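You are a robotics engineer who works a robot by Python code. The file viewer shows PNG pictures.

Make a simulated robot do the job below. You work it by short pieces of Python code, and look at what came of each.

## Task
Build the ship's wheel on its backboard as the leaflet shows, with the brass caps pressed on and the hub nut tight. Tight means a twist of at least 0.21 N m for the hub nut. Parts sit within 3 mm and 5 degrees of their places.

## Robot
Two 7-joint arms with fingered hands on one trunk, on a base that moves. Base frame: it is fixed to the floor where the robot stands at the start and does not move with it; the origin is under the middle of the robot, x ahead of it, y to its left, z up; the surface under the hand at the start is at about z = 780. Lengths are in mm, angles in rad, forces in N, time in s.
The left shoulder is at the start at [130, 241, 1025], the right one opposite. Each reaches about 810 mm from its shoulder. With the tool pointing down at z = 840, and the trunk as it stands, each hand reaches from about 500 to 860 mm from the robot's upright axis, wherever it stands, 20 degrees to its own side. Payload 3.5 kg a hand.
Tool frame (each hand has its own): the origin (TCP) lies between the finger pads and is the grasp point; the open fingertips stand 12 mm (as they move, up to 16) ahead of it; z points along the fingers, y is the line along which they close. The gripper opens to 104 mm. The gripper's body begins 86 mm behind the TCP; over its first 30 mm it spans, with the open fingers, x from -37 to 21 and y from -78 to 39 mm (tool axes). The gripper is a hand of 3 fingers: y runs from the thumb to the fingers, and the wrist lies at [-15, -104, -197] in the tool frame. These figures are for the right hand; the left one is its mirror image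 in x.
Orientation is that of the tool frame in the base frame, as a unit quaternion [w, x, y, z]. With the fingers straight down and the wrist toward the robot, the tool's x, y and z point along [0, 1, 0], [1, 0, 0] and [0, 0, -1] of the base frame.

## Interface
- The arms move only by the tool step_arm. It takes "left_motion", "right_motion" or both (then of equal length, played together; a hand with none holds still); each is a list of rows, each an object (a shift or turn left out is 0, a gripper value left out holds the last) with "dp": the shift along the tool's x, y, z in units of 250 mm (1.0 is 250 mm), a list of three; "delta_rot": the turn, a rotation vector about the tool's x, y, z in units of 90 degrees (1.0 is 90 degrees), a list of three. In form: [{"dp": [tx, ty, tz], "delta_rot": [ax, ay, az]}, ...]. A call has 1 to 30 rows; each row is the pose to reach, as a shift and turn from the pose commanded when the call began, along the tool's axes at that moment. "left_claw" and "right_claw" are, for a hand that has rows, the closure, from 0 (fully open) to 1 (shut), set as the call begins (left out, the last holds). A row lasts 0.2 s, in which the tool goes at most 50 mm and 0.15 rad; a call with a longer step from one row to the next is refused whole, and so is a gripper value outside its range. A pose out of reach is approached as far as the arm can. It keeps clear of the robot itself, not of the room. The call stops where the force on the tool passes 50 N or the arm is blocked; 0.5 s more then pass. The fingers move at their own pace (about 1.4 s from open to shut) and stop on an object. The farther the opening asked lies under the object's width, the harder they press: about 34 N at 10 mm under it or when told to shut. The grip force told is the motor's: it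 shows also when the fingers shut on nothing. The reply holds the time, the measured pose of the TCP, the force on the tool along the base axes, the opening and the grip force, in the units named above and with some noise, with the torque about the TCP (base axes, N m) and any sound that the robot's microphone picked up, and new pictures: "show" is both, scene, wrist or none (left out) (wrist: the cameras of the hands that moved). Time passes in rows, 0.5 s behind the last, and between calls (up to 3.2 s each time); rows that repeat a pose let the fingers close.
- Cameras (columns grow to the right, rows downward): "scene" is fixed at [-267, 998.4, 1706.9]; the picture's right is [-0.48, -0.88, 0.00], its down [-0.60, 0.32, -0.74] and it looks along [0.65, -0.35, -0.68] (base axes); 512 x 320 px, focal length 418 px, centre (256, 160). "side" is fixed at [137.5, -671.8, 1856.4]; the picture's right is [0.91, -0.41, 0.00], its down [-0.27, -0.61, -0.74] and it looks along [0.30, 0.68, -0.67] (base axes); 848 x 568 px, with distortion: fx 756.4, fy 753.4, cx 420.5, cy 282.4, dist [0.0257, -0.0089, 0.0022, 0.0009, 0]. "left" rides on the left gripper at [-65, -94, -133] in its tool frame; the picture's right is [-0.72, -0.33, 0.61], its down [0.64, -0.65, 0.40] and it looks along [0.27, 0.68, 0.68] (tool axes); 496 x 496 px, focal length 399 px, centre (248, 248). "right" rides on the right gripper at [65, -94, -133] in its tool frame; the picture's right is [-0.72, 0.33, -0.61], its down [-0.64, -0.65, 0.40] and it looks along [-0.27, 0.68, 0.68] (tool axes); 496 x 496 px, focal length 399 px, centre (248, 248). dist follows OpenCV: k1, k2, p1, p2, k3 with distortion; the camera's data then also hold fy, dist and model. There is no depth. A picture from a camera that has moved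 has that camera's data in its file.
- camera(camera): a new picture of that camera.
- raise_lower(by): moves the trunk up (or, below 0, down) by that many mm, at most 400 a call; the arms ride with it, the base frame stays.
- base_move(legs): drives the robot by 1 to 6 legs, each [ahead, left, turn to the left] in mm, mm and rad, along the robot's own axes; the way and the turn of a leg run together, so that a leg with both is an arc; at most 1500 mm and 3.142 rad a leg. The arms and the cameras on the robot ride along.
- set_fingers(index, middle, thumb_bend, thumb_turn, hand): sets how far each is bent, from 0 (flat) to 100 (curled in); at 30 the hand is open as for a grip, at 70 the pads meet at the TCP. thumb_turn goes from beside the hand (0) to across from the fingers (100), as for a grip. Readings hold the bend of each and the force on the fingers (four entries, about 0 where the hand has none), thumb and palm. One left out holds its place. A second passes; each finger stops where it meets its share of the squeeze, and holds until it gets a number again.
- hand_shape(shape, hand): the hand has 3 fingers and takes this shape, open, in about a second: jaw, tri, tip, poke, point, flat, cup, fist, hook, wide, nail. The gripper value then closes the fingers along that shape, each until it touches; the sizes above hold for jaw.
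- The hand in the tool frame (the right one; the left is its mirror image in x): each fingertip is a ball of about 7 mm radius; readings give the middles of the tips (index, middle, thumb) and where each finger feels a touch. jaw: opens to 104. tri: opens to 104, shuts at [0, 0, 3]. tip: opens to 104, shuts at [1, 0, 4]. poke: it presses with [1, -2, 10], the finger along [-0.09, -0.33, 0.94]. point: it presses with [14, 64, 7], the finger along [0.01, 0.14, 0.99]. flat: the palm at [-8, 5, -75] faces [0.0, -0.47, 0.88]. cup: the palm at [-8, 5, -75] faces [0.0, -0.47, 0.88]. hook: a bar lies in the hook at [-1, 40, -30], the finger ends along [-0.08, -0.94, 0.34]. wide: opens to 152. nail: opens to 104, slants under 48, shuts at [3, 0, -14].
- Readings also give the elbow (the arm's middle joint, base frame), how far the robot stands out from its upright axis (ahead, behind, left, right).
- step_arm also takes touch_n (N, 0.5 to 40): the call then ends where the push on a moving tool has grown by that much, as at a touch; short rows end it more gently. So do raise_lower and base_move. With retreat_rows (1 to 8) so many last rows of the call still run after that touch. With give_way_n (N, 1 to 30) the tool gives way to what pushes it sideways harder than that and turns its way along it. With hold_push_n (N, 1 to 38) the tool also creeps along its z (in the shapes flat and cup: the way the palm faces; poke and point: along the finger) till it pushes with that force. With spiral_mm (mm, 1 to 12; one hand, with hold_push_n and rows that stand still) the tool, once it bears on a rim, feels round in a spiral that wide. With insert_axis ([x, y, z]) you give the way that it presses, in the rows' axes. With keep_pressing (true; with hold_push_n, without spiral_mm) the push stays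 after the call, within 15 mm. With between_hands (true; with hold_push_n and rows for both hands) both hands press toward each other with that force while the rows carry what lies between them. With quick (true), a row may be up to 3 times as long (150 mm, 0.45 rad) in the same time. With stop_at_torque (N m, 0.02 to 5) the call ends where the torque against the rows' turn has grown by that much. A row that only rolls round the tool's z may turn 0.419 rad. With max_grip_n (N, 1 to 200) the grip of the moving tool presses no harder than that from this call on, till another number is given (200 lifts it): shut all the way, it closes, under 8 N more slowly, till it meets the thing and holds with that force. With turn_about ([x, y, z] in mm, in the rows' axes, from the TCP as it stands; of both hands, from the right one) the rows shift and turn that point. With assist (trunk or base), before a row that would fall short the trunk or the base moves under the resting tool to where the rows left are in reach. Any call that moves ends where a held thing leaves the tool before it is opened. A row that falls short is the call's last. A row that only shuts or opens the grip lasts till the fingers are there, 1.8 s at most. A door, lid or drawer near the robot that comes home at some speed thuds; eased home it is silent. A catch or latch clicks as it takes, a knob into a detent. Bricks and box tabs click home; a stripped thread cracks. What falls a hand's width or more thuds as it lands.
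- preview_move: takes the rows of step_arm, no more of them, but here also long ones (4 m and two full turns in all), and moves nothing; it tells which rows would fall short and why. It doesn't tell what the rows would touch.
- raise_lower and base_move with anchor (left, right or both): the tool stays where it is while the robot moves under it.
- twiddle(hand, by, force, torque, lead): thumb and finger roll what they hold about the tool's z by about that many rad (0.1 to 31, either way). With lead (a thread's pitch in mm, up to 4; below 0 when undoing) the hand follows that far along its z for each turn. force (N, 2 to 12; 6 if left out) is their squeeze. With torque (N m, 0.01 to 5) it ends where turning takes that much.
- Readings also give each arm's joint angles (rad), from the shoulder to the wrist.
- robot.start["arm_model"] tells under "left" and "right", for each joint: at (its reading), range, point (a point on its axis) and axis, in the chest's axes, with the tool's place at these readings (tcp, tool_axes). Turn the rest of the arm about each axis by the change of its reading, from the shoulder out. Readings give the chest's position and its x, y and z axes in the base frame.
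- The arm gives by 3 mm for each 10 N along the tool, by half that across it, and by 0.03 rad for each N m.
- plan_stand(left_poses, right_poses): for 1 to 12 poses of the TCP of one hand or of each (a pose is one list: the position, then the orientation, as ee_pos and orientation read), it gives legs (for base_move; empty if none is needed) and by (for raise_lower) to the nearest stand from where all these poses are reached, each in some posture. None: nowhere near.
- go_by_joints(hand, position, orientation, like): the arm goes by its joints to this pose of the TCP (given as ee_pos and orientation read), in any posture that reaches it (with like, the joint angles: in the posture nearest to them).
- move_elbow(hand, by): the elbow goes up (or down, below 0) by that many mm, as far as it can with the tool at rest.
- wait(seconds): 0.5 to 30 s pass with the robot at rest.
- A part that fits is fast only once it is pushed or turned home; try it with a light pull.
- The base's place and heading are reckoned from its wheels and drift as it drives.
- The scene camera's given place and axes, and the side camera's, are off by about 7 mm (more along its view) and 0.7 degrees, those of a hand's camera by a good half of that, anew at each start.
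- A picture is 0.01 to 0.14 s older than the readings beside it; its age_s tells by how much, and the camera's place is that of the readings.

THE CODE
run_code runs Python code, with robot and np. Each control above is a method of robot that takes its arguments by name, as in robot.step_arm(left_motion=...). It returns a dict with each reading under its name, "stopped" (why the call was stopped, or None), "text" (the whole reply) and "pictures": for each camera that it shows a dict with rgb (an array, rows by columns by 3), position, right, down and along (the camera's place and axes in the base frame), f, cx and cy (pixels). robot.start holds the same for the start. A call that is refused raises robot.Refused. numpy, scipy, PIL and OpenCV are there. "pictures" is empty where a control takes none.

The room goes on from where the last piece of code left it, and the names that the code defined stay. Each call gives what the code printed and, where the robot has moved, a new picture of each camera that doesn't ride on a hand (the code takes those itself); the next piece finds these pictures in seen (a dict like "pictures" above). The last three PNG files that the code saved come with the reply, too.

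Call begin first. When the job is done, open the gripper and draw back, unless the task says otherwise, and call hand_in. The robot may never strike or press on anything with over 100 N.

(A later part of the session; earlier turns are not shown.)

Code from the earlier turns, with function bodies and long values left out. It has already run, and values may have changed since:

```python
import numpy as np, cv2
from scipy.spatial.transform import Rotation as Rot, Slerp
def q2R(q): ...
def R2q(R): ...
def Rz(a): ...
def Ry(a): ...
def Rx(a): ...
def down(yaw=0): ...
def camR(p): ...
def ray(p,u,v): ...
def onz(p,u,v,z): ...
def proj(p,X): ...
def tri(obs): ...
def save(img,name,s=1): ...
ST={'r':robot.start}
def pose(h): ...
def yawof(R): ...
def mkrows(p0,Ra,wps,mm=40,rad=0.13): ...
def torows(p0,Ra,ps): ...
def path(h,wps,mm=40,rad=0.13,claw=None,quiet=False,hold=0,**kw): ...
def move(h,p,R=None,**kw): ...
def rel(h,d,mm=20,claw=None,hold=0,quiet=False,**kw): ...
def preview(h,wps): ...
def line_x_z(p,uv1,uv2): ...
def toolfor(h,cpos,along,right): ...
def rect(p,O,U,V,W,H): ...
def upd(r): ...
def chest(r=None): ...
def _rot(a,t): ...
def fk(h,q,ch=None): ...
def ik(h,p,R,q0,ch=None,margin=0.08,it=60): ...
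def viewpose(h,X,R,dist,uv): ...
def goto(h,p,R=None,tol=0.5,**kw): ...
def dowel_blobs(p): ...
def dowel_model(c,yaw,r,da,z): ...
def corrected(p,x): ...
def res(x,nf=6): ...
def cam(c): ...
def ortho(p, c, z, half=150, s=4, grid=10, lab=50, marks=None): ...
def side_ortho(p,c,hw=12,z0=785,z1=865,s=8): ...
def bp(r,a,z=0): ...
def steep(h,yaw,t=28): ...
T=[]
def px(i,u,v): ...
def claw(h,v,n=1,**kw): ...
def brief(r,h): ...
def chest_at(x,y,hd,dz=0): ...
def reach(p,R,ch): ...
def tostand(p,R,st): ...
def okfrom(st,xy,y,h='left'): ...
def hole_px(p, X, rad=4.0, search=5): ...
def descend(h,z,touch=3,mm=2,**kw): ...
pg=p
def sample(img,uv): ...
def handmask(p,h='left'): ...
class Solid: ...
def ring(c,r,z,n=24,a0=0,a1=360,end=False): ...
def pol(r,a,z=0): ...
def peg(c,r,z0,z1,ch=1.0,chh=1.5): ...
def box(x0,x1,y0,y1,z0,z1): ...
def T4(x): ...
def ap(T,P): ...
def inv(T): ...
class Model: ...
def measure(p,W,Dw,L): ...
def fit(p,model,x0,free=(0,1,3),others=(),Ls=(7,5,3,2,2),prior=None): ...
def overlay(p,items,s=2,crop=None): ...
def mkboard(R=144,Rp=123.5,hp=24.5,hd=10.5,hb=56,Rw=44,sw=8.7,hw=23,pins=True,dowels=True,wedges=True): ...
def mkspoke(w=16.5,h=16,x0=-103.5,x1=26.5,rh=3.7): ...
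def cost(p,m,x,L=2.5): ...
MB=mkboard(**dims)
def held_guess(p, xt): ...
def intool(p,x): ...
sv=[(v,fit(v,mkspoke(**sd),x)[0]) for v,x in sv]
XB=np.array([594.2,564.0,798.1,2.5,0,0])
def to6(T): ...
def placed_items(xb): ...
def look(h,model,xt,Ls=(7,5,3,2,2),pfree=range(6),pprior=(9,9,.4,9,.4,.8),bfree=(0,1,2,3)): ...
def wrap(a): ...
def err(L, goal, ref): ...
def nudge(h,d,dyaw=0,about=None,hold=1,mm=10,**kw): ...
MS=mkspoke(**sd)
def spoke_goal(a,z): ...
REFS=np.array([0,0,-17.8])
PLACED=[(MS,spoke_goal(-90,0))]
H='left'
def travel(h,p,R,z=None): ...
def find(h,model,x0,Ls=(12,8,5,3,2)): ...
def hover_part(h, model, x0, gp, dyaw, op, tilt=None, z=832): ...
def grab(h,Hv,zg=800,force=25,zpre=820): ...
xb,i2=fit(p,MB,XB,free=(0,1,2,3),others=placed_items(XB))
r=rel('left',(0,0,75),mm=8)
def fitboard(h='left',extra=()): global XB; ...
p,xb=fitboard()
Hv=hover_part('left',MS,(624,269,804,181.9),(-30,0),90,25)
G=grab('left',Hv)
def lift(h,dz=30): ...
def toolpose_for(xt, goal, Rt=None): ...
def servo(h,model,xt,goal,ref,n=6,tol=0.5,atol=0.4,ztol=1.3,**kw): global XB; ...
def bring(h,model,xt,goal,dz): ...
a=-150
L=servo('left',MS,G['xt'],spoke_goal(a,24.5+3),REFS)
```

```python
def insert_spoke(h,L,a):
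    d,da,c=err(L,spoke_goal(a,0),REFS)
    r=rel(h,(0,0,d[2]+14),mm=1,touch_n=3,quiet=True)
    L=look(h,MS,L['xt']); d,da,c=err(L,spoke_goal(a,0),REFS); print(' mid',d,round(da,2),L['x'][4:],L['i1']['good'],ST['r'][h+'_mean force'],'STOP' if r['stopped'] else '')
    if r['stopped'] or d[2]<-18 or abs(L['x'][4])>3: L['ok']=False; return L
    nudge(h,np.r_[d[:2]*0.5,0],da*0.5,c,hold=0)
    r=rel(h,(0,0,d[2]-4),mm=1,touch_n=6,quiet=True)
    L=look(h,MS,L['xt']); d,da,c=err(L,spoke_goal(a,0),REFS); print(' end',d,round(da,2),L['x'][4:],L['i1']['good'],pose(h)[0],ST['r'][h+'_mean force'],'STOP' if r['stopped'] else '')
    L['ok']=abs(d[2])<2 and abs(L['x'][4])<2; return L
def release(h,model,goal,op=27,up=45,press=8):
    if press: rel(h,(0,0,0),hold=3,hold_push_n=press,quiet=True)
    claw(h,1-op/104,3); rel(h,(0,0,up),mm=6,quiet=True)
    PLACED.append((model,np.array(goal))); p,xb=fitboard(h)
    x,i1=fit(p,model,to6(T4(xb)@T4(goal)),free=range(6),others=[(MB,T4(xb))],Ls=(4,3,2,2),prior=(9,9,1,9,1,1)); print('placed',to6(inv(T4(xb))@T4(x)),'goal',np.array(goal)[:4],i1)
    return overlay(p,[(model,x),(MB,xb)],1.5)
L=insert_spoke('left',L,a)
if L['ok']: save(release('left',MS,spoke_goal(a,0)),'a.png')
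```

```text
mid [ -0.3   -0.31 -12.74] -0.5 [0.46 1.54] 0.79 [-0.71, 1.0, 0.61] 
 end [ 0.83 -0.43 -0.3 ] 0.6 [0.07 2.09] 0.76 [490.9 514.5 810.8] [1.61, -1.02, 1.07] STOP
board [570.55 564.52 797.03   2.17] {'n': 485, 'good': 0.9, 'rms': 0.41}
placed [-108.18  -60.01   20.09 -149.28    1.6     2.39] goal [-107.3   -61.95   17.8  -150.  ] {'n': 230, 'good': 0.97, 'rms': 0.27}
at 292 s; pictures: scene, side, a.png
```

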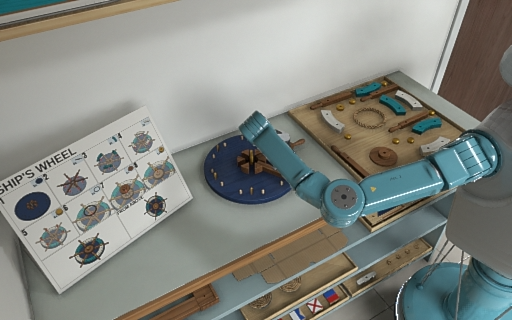

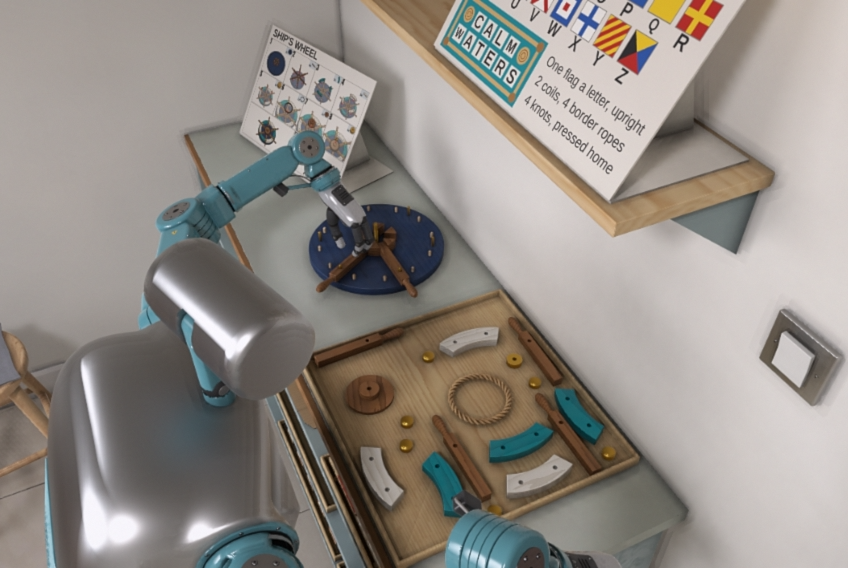

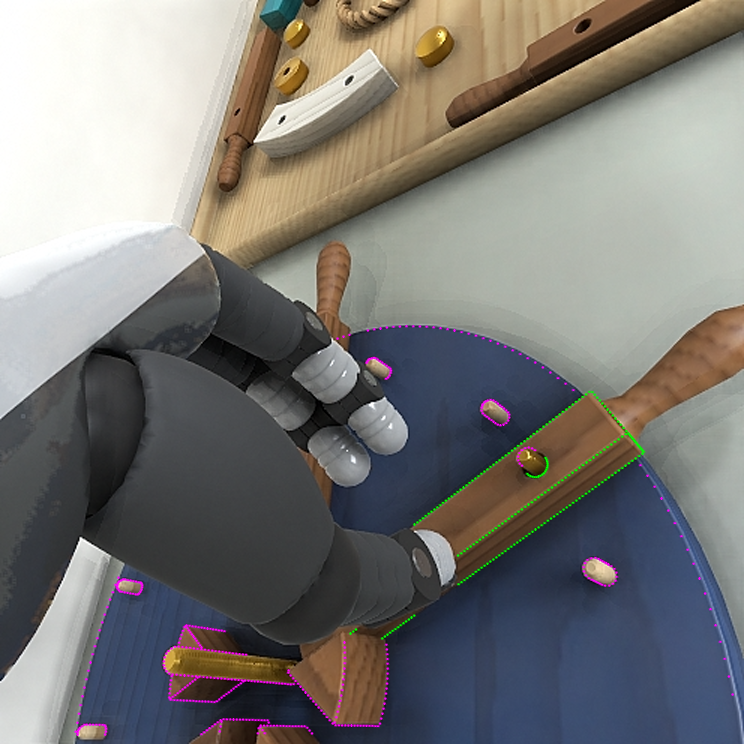

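```python
def tipmarks(g,R,op):
    out=[]
    for t in [(-6,op/2+7),(11,op/2+7),(0,-op/2-7)]:
        c=np.array([g[0],g[1],800])+R@np.array([t[0],t[1],4]); out.append(ring(c,7,804,20))
        c=np.array([g[0],g[1],800])+R@np.array([t[0],t[1]+4.6*np.sign(t[1]),-4]); out.append(ring(c,7.5,804,20))
    return out
def showhover(Hv,op,name='a.png',z=804):
    save(np.hstack([overlay(Hv['p'],[(Hv['model'],Hv['x'])],1.5),ortho(Hv['p'],Hv['g'],z,(93,93),4,marks=tipmarks(Hv['g'],Hv['R'],op))]),name)
Hv=hover_part('left',MS,(490.6,3,804,92.8),(-20,0),-90,24,z=860)
showhover(Hv,24)
```

```text
part [492.34   1.43 804.    92.73] {'n': 328, 'good': 0.98, 'rms': 0.42} grip [493.29 -18.55]
[l] t=300 p=[490.2 -16.1 860.5] yaw=2.9 z=[-0.001, -0.001] F=[0.0, -0.2, 0.0] T=[0.02, -0.01, -0.01] op=22.2 g=0.0 elb_z=1066
at 300 s; pictures: scene, side, a.png
```

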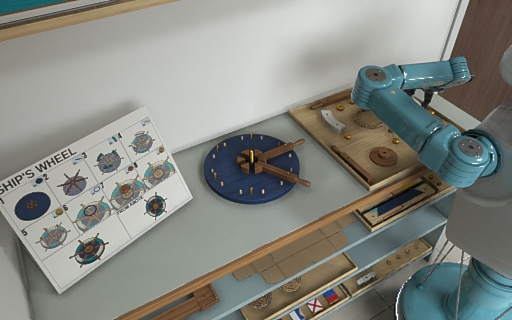

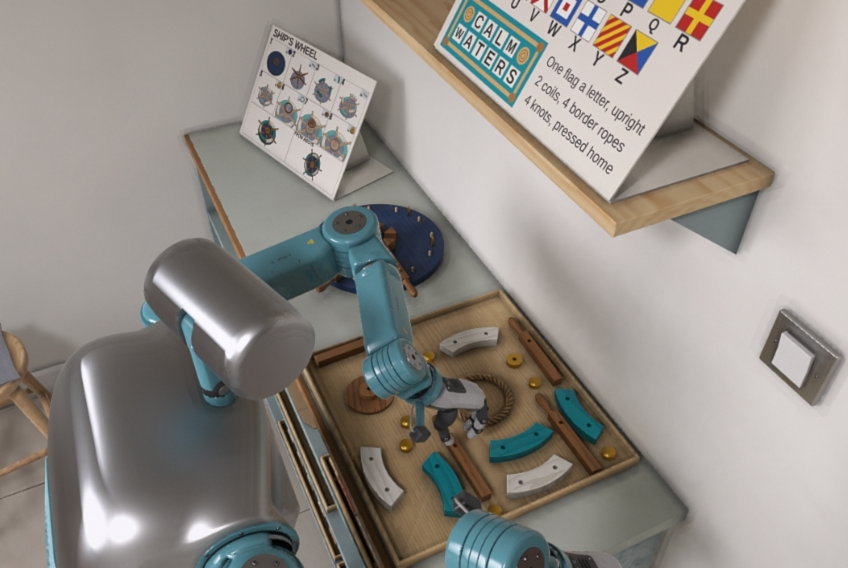

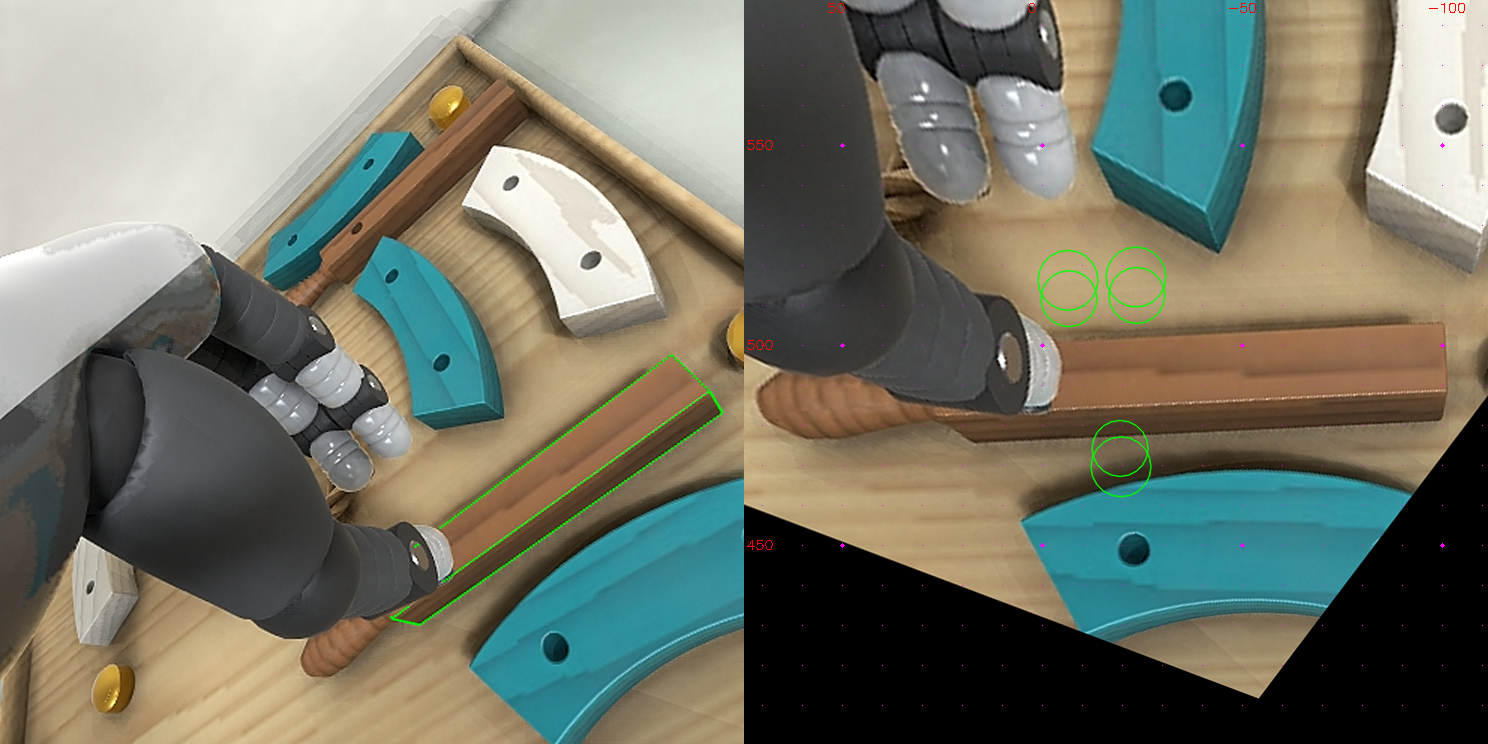

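```python
Hv['g']=Hv['g']+[0.7,0,0]
goto('left',(Hv['g'][0],Hv['g'][1],835),Hv['R'])
G=grab('left',Hv)
if G and G['x'] is not None:
    im1=overlay(G['p'],[(MS,G['x'])],1.5)
    lift('left'); a=150
    bring('left',MS,G['xt'],spoke_goal(a,24.5),14)
    L=servo('left',MS,G['xt'],spoke_goal(a,24.5+3),REFS)
    save(np.hstack([im1,overlay(L['p'],[(MS,L['x']),(MB,L['xb'])],1.5)]),'a.png')
```

```text
[l] t=306 p=[492.9 -16.6 801.1] yaw=2.8 z=[0.0, 0.0] F=[-0.5, 0.3, 0.1] T=[0.02, -0.01, -0.01] op=22.2 g=0.1 elb_z=1033  
[l] t=308 p=[492.8 -16.8 800.8] yaw=2.8 z=[0.0, 0.0] F=[0.3, 0.4, -0.1] T=[0.02, 0.0, 0.01] op=11.6 g=25.0 elb_z=1033  
[14.4, 9.6, 0.0, 0.0, 24.1, 0.1]
gripped [491.83  -0.64 803.88  86.35   0.21  -1.4 ] {'n': 221, 'good': 1.0, 'rms': 0.18}
[l] t=318 p=[475.  615.8 849.5] yaw=68.2 z=[0.0, 0.002] F=[-0.4, 0.5, 0.0] T=[-0.03, -0.01, -0.02] op=10.7 g=25.1 elb_z=1029  
 err [ -2.64  -2.19 -10.39] 2.66 tilt [ 0.2  -1.29] 0.25 0.97 352 board [570.48 565.14 796.69   2.06]
bad fit
at 319 s; pictures: scene, side, a.png
```

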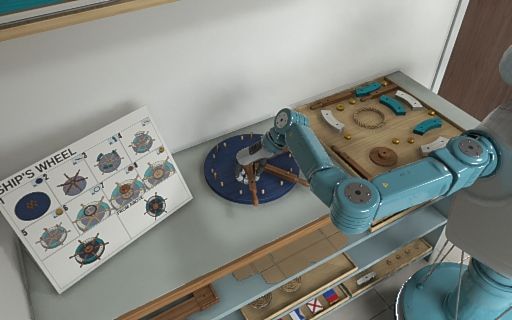

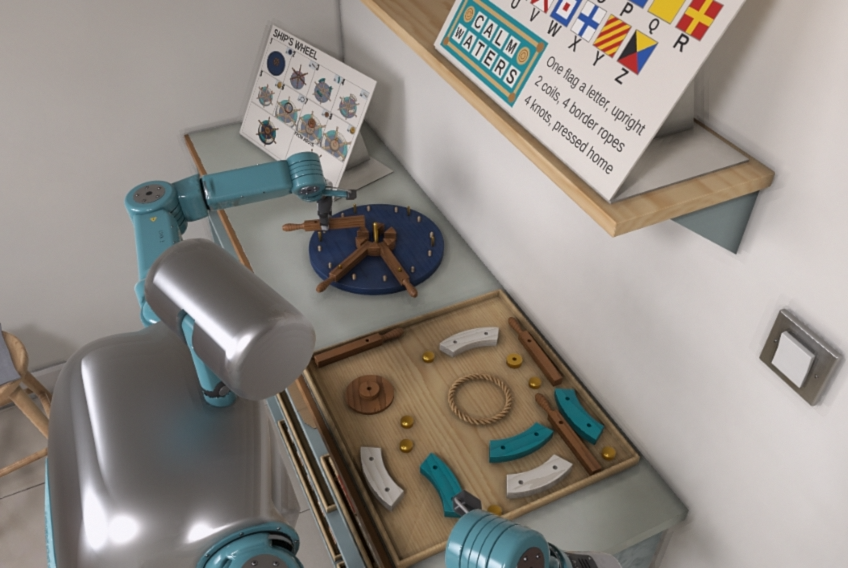

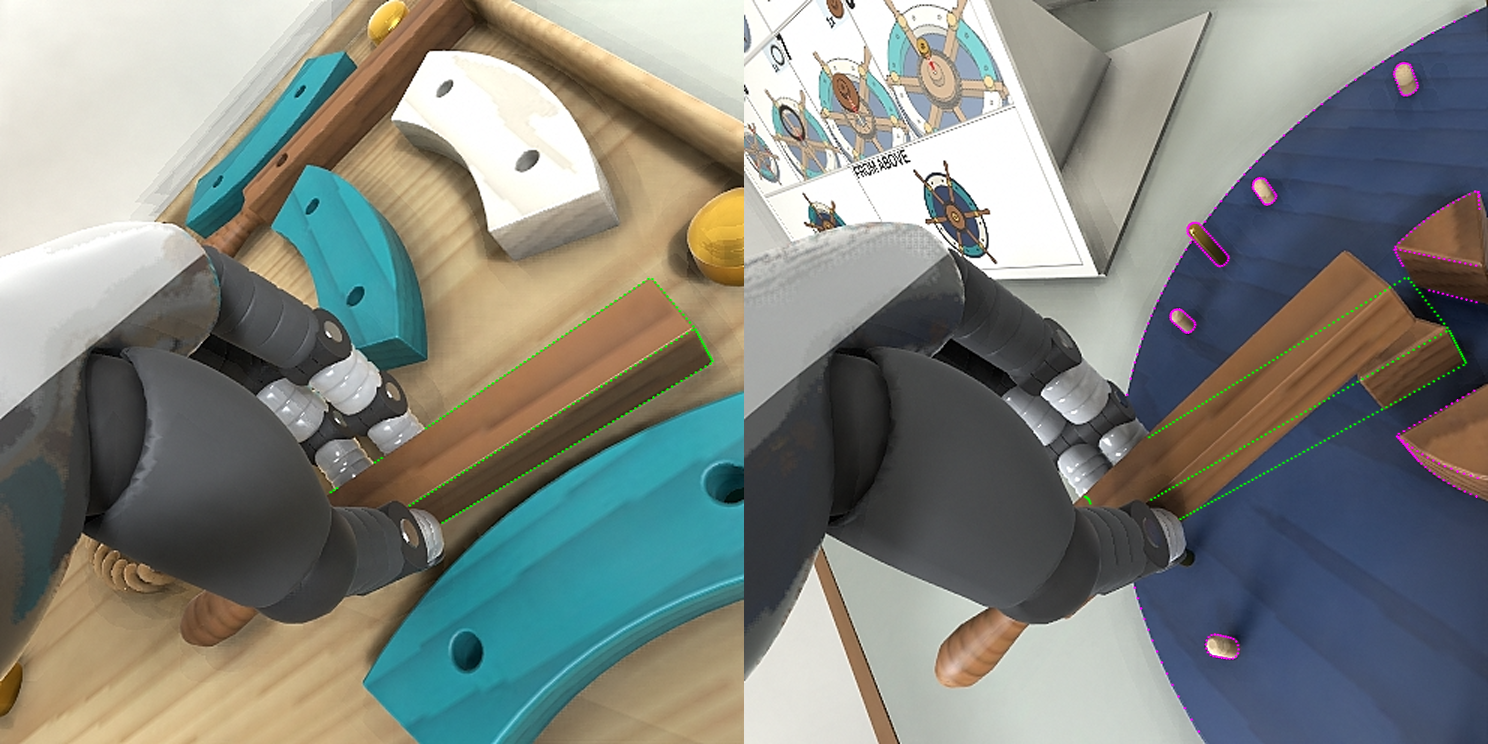

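```python
print(ST['r']['left_fingertips'],ST['r']['left_finger forces'])
def refit_held(h,model,xt,yaws=(0,4,-4,8,-8,12,-12,16,-16)):
    upd(robot.wait(seconds=0.5)); p=cam(h); p['hand']=h; best=None
    for da in yaws:
        Tz=np.eye(4); Tz[:3,:3]=Rz(da); x0=held_guess(p,Tz@xt)
        x,i1=fit(p,model,x0,free=(0,1,3),Ls=(9,6,4,2))
        if best is None or i1['good']>best[1]['good']: best=(x,i1)
        if i1['good']>0.88: break
    x,i1=fit(p,model,best[0],free=range(6),Ls=(3,2,2),prior=(9,9,.4,9,.4,.8))
    print('held',to6(intool(p,x)),i1); return p,x,intool(p,x)
print(to6(G['xt']))
p,x,xt=refit_held('left',MS,G['xt'])
r=claw('left',0.90,4,max_grip_n=200); brief(r,'left'); print(r['left_fingertips'],r['left_finger forces'])
p,x,xt=refit_held('left',MS,xt)
r=upd(robot.wait(seconds=3)); print(r['left_fingertips'],r['left_finger forces'])
p,x,xt=refit_held('left',MS,xt)
save(overlay(p,[(MS,x)],1.5),'a.png')
```

```text
[[-5.4, 11.9, 4.5], [10.0, 13.7, 3.9], [0.0, -14.1, 2.9]] [16.2, 7.2, 0.0, 0.0, 23.4, 0.1]
[ 16.19  -0.34  -3.     6.24  -0.11 178.52]
held [  18.2    -0.     -1.64   -1.78   -3.54 -178.14] {'n': 218, 'good': 0.95, 'rms': 0.15}
[l] t=320 p=[474.7 615.9 849.5] yaw=68.3 z=[0.0, 0.002] F=[-0.4, 0.5, 0.8] T=[0.01, 0.0, 0.06] op=12.3 g=7.9 elb_z=1029  
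[[-5.8, 14.4, 4.1], [11.2, 14.4, 4.6], [0.0, -14.7, 3.3]] [4.7, 3.1, 0.0, 0.0, 7.7, 0.0]
held [  17.77    0.7    -1.6    -0.38   -2.43 -178.17] {'n': 218, 'good': 0.97, 'rms': 0.18}
[[-5.9, 13.7, 3.6], [11.2, 14.4, 4.6], [0.0, -14.7, 3.3]] [4.6, 2.7, 0.0, 0.0, 7.3, 0.0]
held [  17.77    0.77   -1.62   -0.14   -3.02 -177.99] {'n': 218, 'good': 0.99, 'rms': 0.2}
at 324 s; pictures: scene, side, a.png
```

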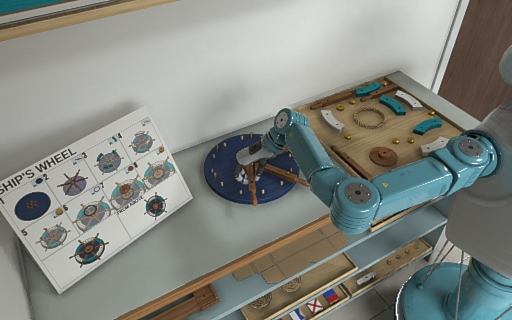

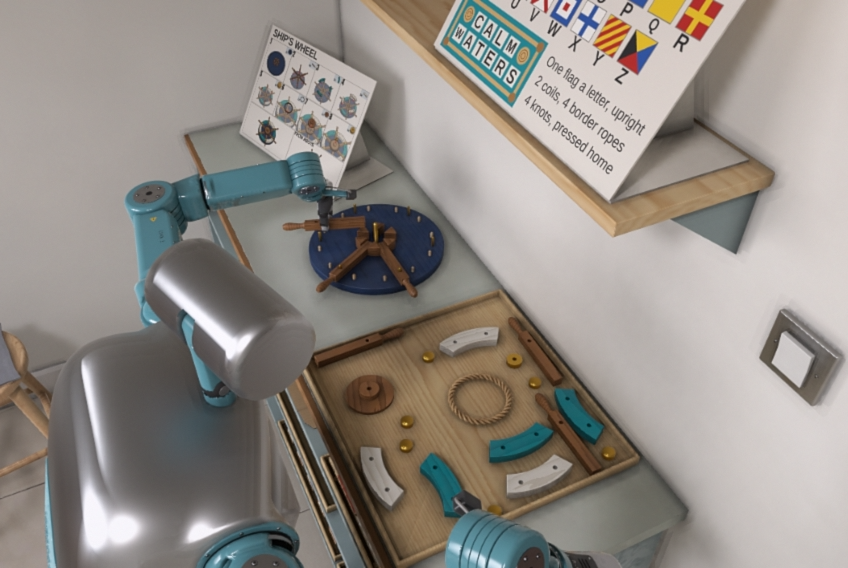

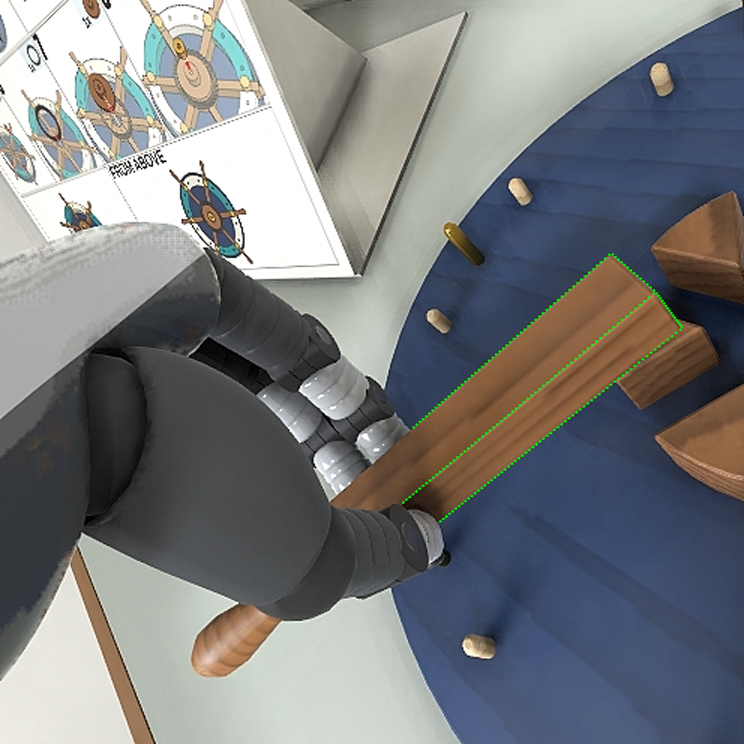

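```python
r=claw('left',0.93,3); brief(r,'left')
def lathe_sil(prof,zc):
    prof=np.array(prof,float)
    xs=np.arange(prof[0,0]+1.5,prof[-1,0],1.2); rs=np.interp(xs,prof[:,0],prof[:,1]); sl=np.gradient(rs,xs)
    def mk(sg):
        def f(cam):
            cy,cz=cam[1],cam[2]-zc; rho=np.hypot(cy,cz); ph=np.arctan2(cz,cy)
            c=np.clip((rs+sl*(cam[0]-xs))/rho,-1,1); a=ph+sg*np.arccos(c)
            return np.stack([xs,rs*np.cos(a),zc+rs*np.sin(a)],1)
        return f
    def tip(cam):
        a=np.linspace(0,2*np.pi,25); r=prof[-1,1]; C=np.stack([np.full(25,prof[-1,0]),r*np.cos(a),zc+r*np.sin(a)],1)
        ph=np.arctan2(cam[2]-zc,cam[1]); sg=np.pi if cam[0]>prof[-1,0] else 0
        a=ph+sg+np.linspace(-1.1,1.1,12); return np.stack([np.full(12,prof[-1,0]),r*np.cos(a),zc+r*np.sin(a)],1)
    return [mk(1),mk(-1),tip]
def mkspoke2(prof,w=17,h=17.8,x0=-102.5,x1=26,rh=3.6):
    hd=Solid([(x,(r-1.2)*np.cos(a),-h/2+(r-1.2)*np.sin(a)) for x,r in (prof[0],prof[1],(prof[-2][0],prof[1][1]+1),(prof[-1][0]-1,prof[-1][1])) for a in np.arange(8)*np.pi/4])
    return Model([box(x0,x1,-w/2,w/2,-h,0)],[ring((0,0),rh,0,36)]+lathe_sil(prof,-h/2),occl=[hd],step=1.2)
prof=[[26,7.0],[34,5.8],[45,6.8],[55,8.3],[65,8.5],[73.5,5.2]]
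hv=[(v,fit(v,MS,x)[0]) for v,x in sv if v is not T[2]]
for rep in range(2):
    for i in range(len(prof)):
        for j in ((1,) if i in (0,) else (0,1)):
            vals=prof[i][j]+np.array([-1,-.5,0,.5,1])*((0.6 if j else 2) if i<5 or j else 0.8)/(rep+1); cs=[]
            for v_ in vals:
                q=[list(t) for t in prof]; q[i][j]=v_; m=mkspoke2(q); cs.append(np.mean([cost(v,m,x) for v,x in hv]))
            prof[i][j]=round(float(vals[np.argmax(cs)]),2)
    print(prof,max(cs))
MS=mkspoke2(prof)
p,x,xt=refit_held('left',MS,xt); x2,i2=fit(p,MS,x,free=range(6),Ls=(6,4,3,2)); print(x,x2,i2)
save(np.hstack([overlay(pg,[(MS,hv[5][1])],2,(200,130,496,400)),overlay(p,[(MS,x2)],2,(100,200,480,470))]),'a.png')
```

```text
[l] t=325 p=[474.7 615.9 849.5] yaw=68.3 z=[0.0, 0.0] F=[-0.3, 1.4, 0.4] T=[-0.02, 0.04, 0.01] op=11.8 g=18.4 elb_z=1029  
[[26, 7.6], [32.0, 5.2], [47.0, 6.8], [55.0, 8.3], [65.0, 8.5], [73.1, 4.9]] 0.723298759700546
[[26, 7.9], [32.0, 5.05], [46.5, 6.8], [55.0, 8.3], [66.0, 8.35], [73.1, 4.9]] 0.7267343745803958
held [  17.35    0.6    -1.98   -1.65   -2.51 -177.85] {'n': 284, 'good': 0.97, 'rms': 0.25}
[458.83 622.94 851.44 159.72   2.66   2.13] [458.83 622.93 851.46 159.73   2.64   2.13] {'n': 284, 'good': 0.97, 'rms': 0.24}
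at 326 s; pictures: scene, side, a.png
```

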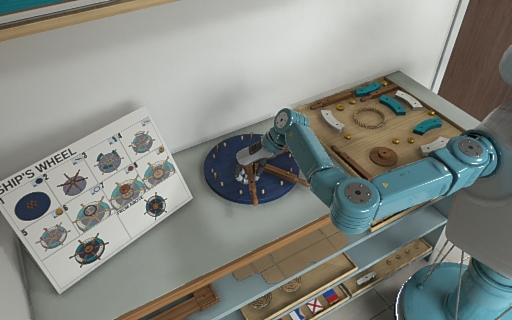

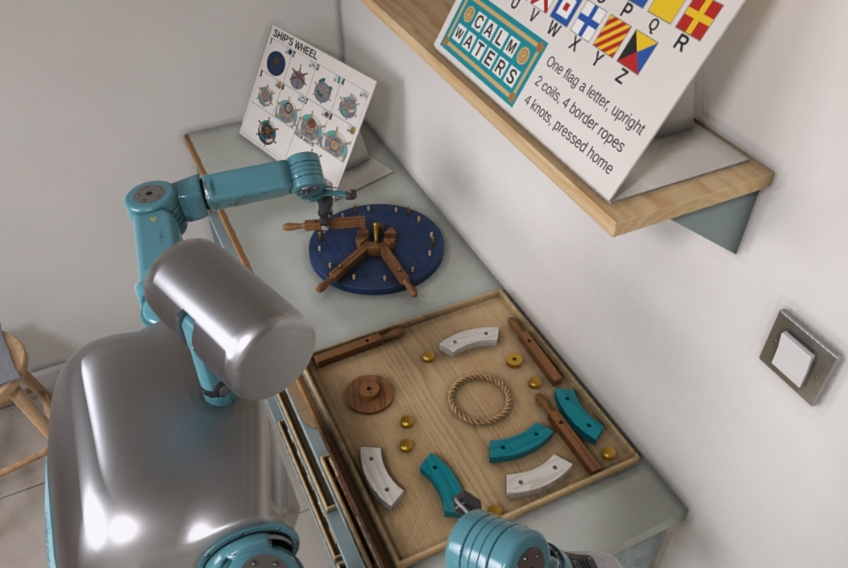

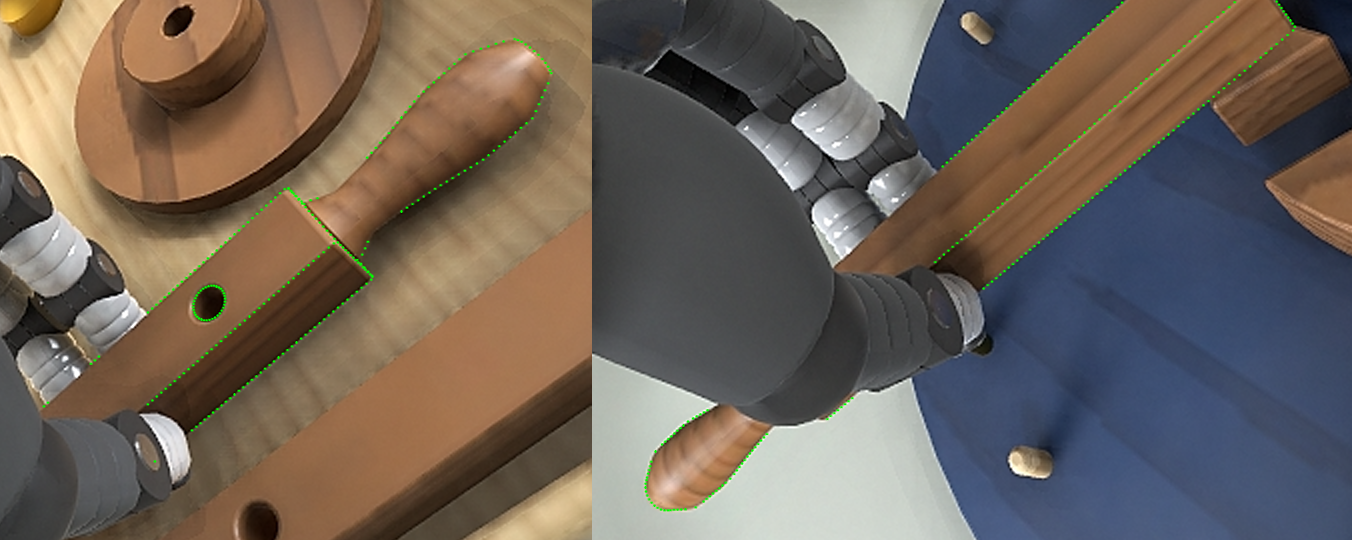

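```python
PLACED=[(MS,x_) for m,x_ in PLACED]
def level(h,x,ref=(0,0,0),k=1.0):
    Tn=T4(x); dR=Rz(x[3])@Tn[:3,:3].T; dR=Rot.from_rotvec(Rot.from_matrix(dR).as_rotvec()*k).as_matrix()
    p0,Ra=pose(h); c=ap(Tn,ref); return move(h,c+dR@(p0-c),dR@Ra,mm=10,rad=0.05,quiet=True,hold=1)
def servo(h,model,xt,goal,ref,n=7,tol=0.5,atol=0.4,ztol=1.3,ttol=1.3,**kw):
    global XB
    for i in range(n):
        L=look(h,model,xt,**kw)
        if L['i1']['good']<0.6:
            p_,x_,xt=refit_held(h,model,xt); L=look(h,model,xt,**kw)
        d,da,c=err(L,goal,ref)
        print(' err',d,round(da,2),'tilt',L['x'][4:],L['i1']['good'],L['i2']['good'],L['i2']['n'],'board',L['xb'][:4])
        if L['i1']['good']<0.5 or L['i2']['good']<0.5: print('bad fit'); L['ok']=False; return L
        xt=L['xt']; XB=L['xb'].copy()
        if np.abs(L['x'][4:]).max()>ttol and i<3: level(h,L['x'],ref); 
        elif np.hypot(*d[:2])<tol and abs(da)<atol and abs(d[2])<ztol: L['ok']=True; return L
        if i==n-1: break
        k=1 if np.linalg.norm(d)>2.5 else 0.7
        r=nudge(h,d*k,da*(1 if abs(da)>1 else 0.7),c)
    L['ok']=np.hypot(*d[:2])<0.9 and abs(da)<0.7; return L
def release(h,model,goal,op=25,up=45,press=8):
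    if press: rel(h,(0,0,0),hold=3,hold_push_n=press,quiet=True)
    claw(h,1-op/104,3); rel(h,(0,0,up),mm=6,quiet=True)
    PLACED.append((model,np.array(goal))); p,xb=fitboard(h)
    x,i1=fit(p,model,to6(T4(xb)@T4(goal)),free=(0,1,3),others=[(MB,T4(xb))],Ls=(4,3,2,2)); print('placed',to6(inv(T4(xb))@T4(x))[:4],'goal',np.array(goal)[:4],i1)
    return overlay(p,[(model,x),(MB,xb)],1.5)
L=servo('left',MS,xt,spoke_goal(a,24.5+3),REFS)
if L['ok']:
    L=insert_spoke('left',L,a)
if L['ok']: save(release('left',MS,spoke_goal(a,0),op=23),'a.png')
else: save(overlay(L['p'],[(MS,L['x']),(MB,L['xb'])],2),'a.png')
```

```text
err [ 2.02  1.23 -9.46] -8.13 tilt [2.29 1.57] 0.97 0.98 425 board [570.52 565.1  796.77   2.08]
 err [-0.95 -1.19  0.77] 2.22 tilt [0.38 0.45] 0.96 0.96 493 board [571.19 565.95 796.44   2.19]
 err [ 0.1  -0.34 -0.47] 0.36 tilt [0.37 0.51] 0.95 0.96 494 board [570.18 565.29 796.02   2.12]
 mid [ -0.37   0.94 -23.47] -1.84 [0.6  0.28] 0.95 [0.66, -0.5, 0.08] STOP
at 332 s; pictures: scene, side, a.png
```

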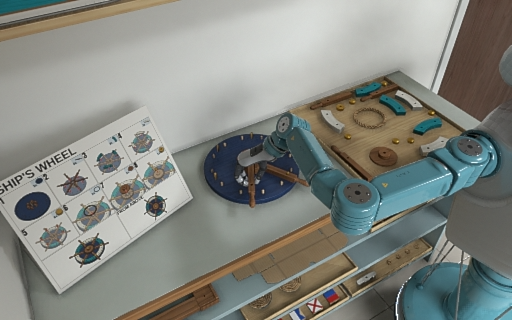

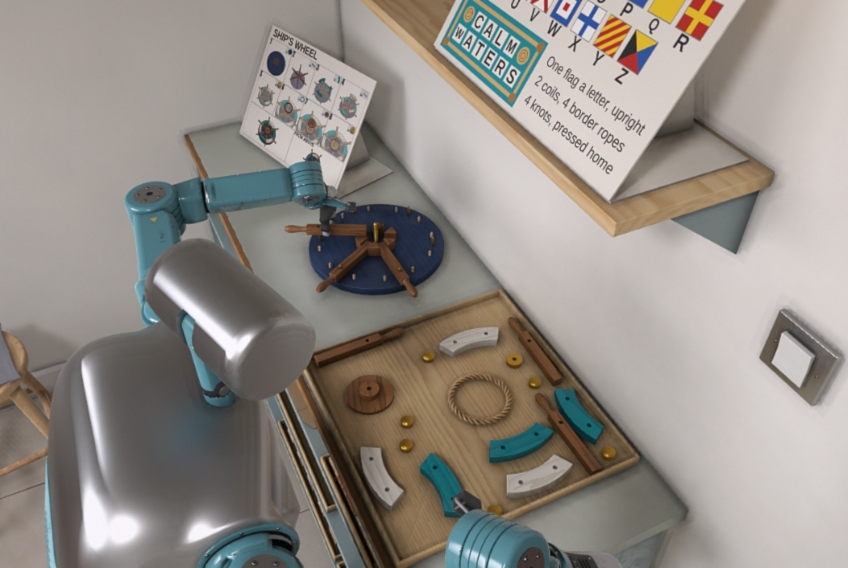

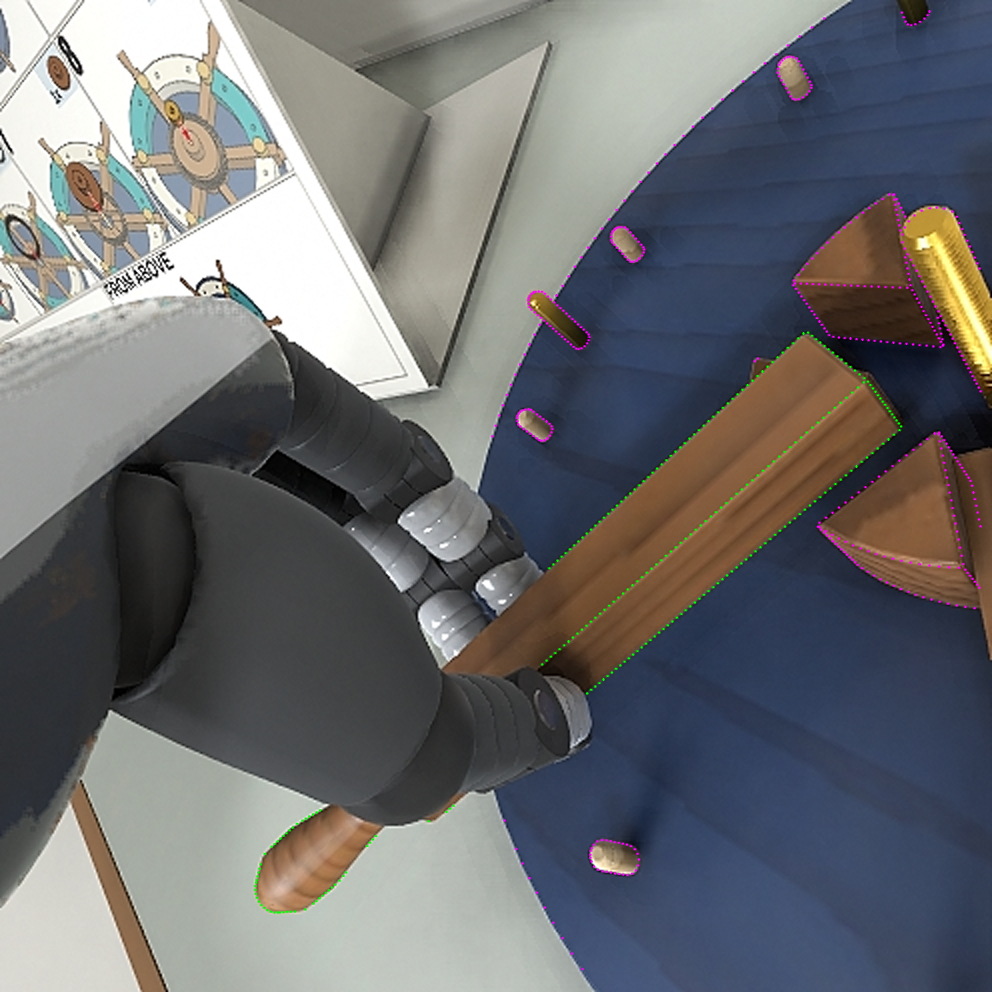

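```python
def insert_spoke(h,L,a,tries=4):
    for t in range(tries):
        d,da,c=err(L,spoke_goal(a,0),REFS)
        r=rel(h,(0,0,d[2]+15),mm=1,touch_n=2.5,quiet=True)
        L=look(h,MS,L['xt']); d,da,c=err(L,spoke_goal(a,0),REFS); print(' mid',d,round(da,2),L['x'][4:],L['i1']['good'],ST['r'][h+'_mean force'],'STOP' if r['stopped'] else '',ST['r'][h+'_fingertips'])
        if L['i1']['good']<0.5: L['ok']=False; return L
        if not r['stopped'] and d[2]>-19 and abs(L['x'][4])<3: break
        if t==tries-1: L['ok']=False; return L
        rel(h,(0,0,d[2]+27),mm=2,quiet=True)
        L=servo(h,MS,L['xt'],spoke_goal(a,24.5+2),REFS,n=5,tol=0.45)
        if not L['ok']: return L
    nudge(h,np.r_[d[:2]*0.5,0],da*0.5,c,hold=0)
    r=rel(h,(0,0,d[2]-4),mm=1,touch_n=6,quiet=True)
    L=look(h,MS,L['xt']); d,da,c=err(L,spoke_goal(a,0),REFS); print(' end',d,round(da,2),L['x'][4:],L['i1']['good'],pose(h)[0],ST['r'][h+'_mean force'],'STOP' if r['stopped'] else '')
    L['ok']=abs(d[2])<2 and abs(L['x'][4])<2; return L
rel('left',(0,0,3),mm=2,quiet=True)
L=servo('left',MS,L['xt'],spoke_goal(a,24.5+2),REFS)
if L['ok']:
    L=insert_spoke('left',L,a,tries=2)
if L['ok']: save(release('left',MS,spoke_goal(a,0),op=23),'a.png')
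else: save(overlay(L['p'],[(MS,L['x']),(MB,L['xb'])],2),'a.png')
```

```text
err [-1.51  0.21 -0.71] -0.25 tilt [0.26 0.72] 0.81 0.95 485 board [569.39 565.34 796.58   2.13]
 err [1.69 0.28 0.13] -0.58 tilt [-0.14  0.59] 0.99 0.93 513 board [571.48 565.87 797.1    2.14]
 err [ 1.55  0.1  -1.03] -0.08 tilt [-0.19  0.66] 0.99 0.95 509 board [570.3  565.5  795.97   2.1 ]
 err [ 0.19 -0.27  0.23] -0.07 tilt [-0.17  0.64] 0.98 0.95 491 board [569.81 565.   796.19   2.12]
 mid [ -0.46   0.97 -20.36] -0.45 [1.57 0.64] 0.97 [2.65, -1.19, -0.16] STOP [[-4.8, 13.2, 4.3], [10.2, 14.0, 3.8], [-0.8, -14.1, 2.7]]
 err [ 0.62 -0.45 -0.88] -0.2 tilt [-0.05  0.77] 0.97 0.95 510 board [570.93 565.02 795.97   2.08]
 err [ 0.07  0.96 -0.92] -0.16 tilt [-0.15  0.82] 0.96 0.96 499 board [570.67 564.69 796.55   2.21]
 err [-0.98  0.59  0.08] -0.36 tilt [-0.16  0.68] 0.94 0.96 500 board [570.88 564.9  796.72   2.13]
 err [-1.    0.59  0.13] -0.35 tilt [-0.16  0.67] 0.94 0.95 495 board [570.83 564.97 796.71   2.13]
 err [ 0.75 -0.81  0.52] 0.19 tilt [-0.23  0.66] 0.98 0.96 522 board [569.75 565.97 797.03   2.12]
at 345 s; pictures: scene, side, a.png
```

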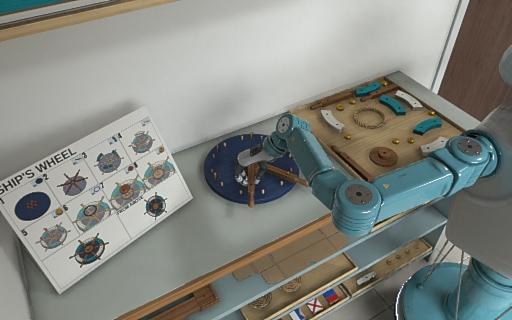

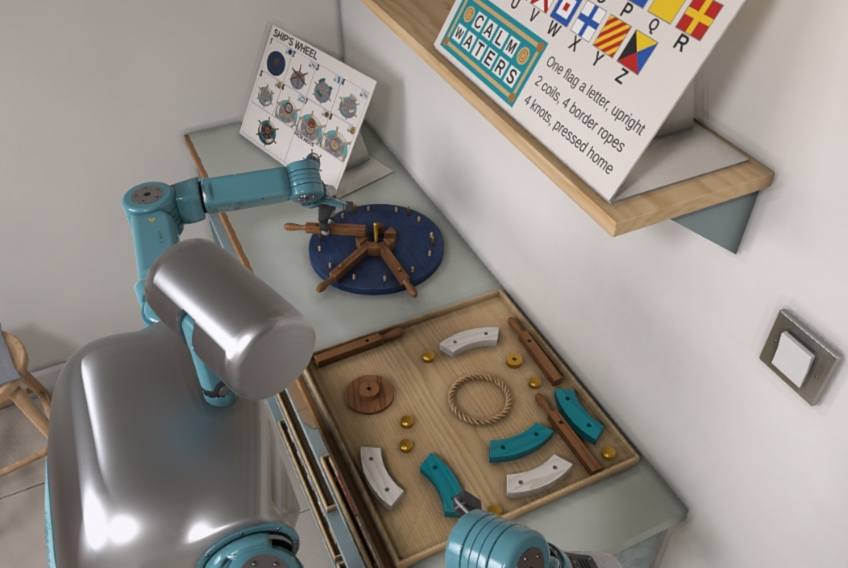

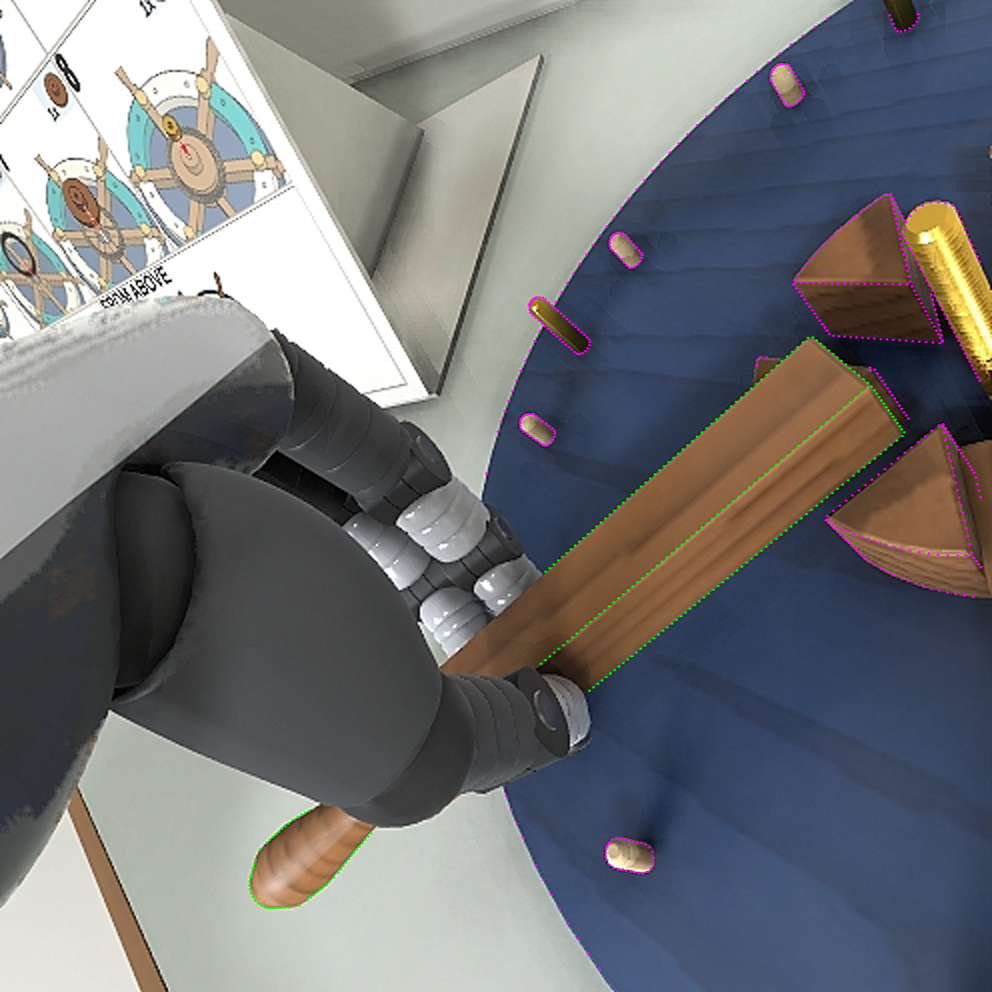

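```python
def spoke_goal(a,z,r=123.9): return np.r_[pol(r,a,z+17.8),a,0,0]
def insert_generic(h,model,L,goalf,ref,ztop,tries=4,zin=2.5):
    # goalf(z): aim pose with the underside z above the board
    fails=0
    for t in range(14):
        d,da,c=err(L,goalf(0),ref); z=-d[2]
        dz=(z-(ztop-9)) if z>ztop-zin else z+4
        r=rel(h,(0,0,-dz),mm=1,touch_n=4 if z>ztop-zin else 6,quiet=True)
        L=look(h,model,L['xt']); d,da,c=err(L,goalf(0),ref); z=-d[2]; F=np.array(ST['r'][h+'_mean force'])
        print(' ins',d,round(da,2),L['x'][4:],L['i1']['good'],'F',F,'tcp z',pose(h)[0][2],'STOP' if r['stopped'] else '')
        if L['i1']['good']<0.5 or np.abs(L['x'][4:]).max()>5: L['ok']=False; return L
        if z>ztop-zin:
            fails+=1
            if fails>=tries: L['ok']=False; return L
            rel(h,(0,0,ztop+2-z),mm=2,quiet=True)
            L=servo(h,model,L['xt'],goalf(ztop+2),ref,n=4,tol=0.6)
            continue
        if z<2 and r['stopped']: L['ok']=True; return L
        fl=np.hypot(*F[:2])
        if fl>1.2 or abs(da)>0.5: nudge(h,np.r_[F[:2]/max(fl,1e-6)*min(0.9,0.3*fl)*(fl>1.2),0],da*0.5,c,hold=0)
    L['ok']=False; return L
gf=lambda z: spoke_goal(a,z,122.9)
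L=servo('left',MS,L['xt'],gf(26.5),REFS,tol=0.6,n=4)
L=insert_generic('left',MS,L,gf,REFS,24.5)
if L['ok']: save(release('left',MS,spoke_goal(a,0),op=23),'a.png')
else: save(overlay(L['p'],[(MS,L['x']),(MB,L['xb'])],2),'a.png')
```

```text
err [ 1.62 -1.29  0.49] 0.22 tilt [-0.23  0.66] 0.98 0.96 522 board [569.81 565.97 797.02   2.12]
 err [-0.33 -0.23  0.03] 0.18 tilt [-0.1   0.59] 0.99 0.95 500 board [570.02 565.77 796.73   2.03]
 ins [  0.2    0.   -16.79] -0.02 [-0.19  0.59] 0.91 F [-1.03 -2.26  0.46] tcp z 828.7 
 ins [ 0.61  0.72 -0.6 ] -0.34 [ 0.01 -2.1 ] 0.81 F [-0.66 -0.93  1.67] tcp z 811.0 STOP
board [570.74 565.43 797.25   2.07] {'n': 624, 'good': 0.95, 'rms': 0.39}
placed [-106.94   61.75   17.8   149.75] goal [-107.3    61.95   17.8   150.  ] {'n': 300, 'good': 0.91, 'rms': 0.3}
at 362 s; pictures: scene, side, a.png
```

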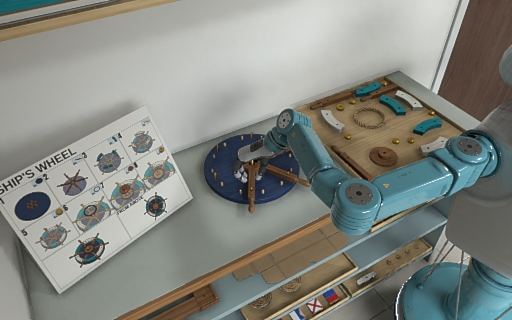

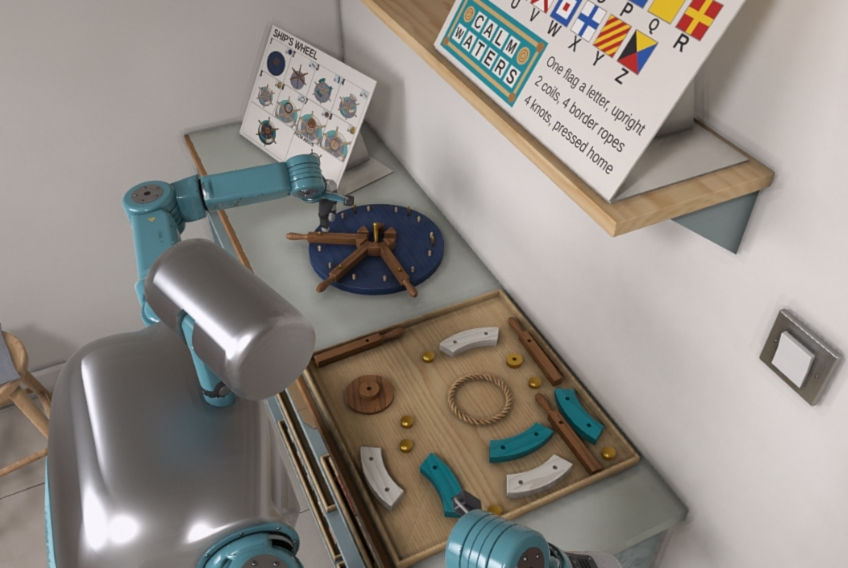

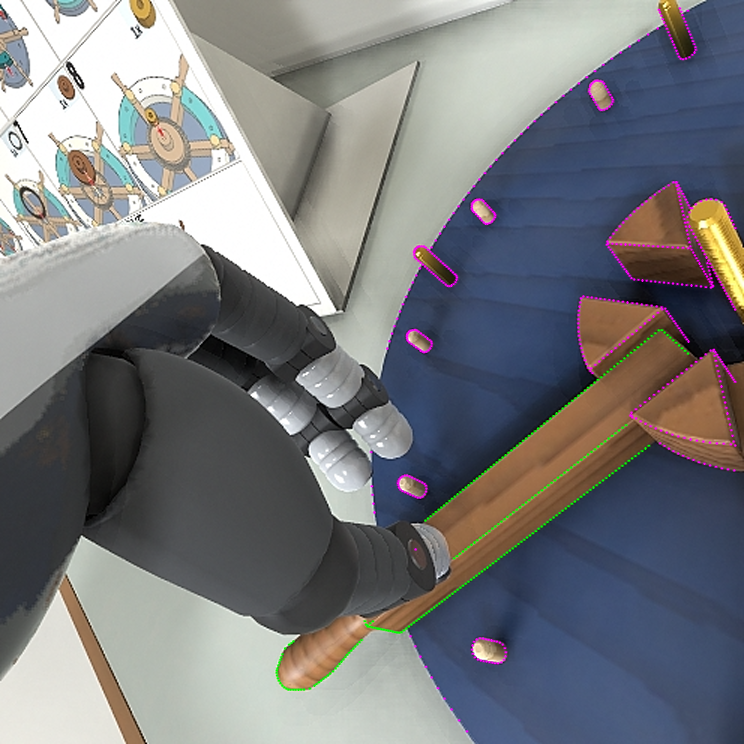

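```python
travel('left',(470,400,950),down(10),z=950)
XB_before=XB.copy()
r=upd(robot.base_move(legs=[[0,160,0],[0,0,float(np.radians(-25))]])); print(r['stopped'],r['robot x, y, heading'],r['chest position'],r['left_ee_pos'],r['right_ee_pos'],r['stands out'])
travel('left',viewpose('left',(570,564,798),down(20),340,(350,235)),down(20),z=930)
p,xb=fitboard(); print(XB-XB_before)
save(overlay(p,[(MB,xb)]+[(m,to6(T_)) for m,T_ in placed_items(xb)],1.5),'a.png')
```

```text
None [-6.9, 152.6, -0.441] [99.4, 109.1, 1033.1] [596.1, 316.5, 948.9] [217.7, -392.1, 1051.3] [526.0, 240.0, 607.0, 605.0]
board [569.51 562.94 798.34   2.29] {'n': 1038, 'good': 0.95, 'rms': 0.33}
[-1.22 -2.48  1.1   0.23  0.    0.  ]
at 375 s; pictures: scene, side, a.png
```

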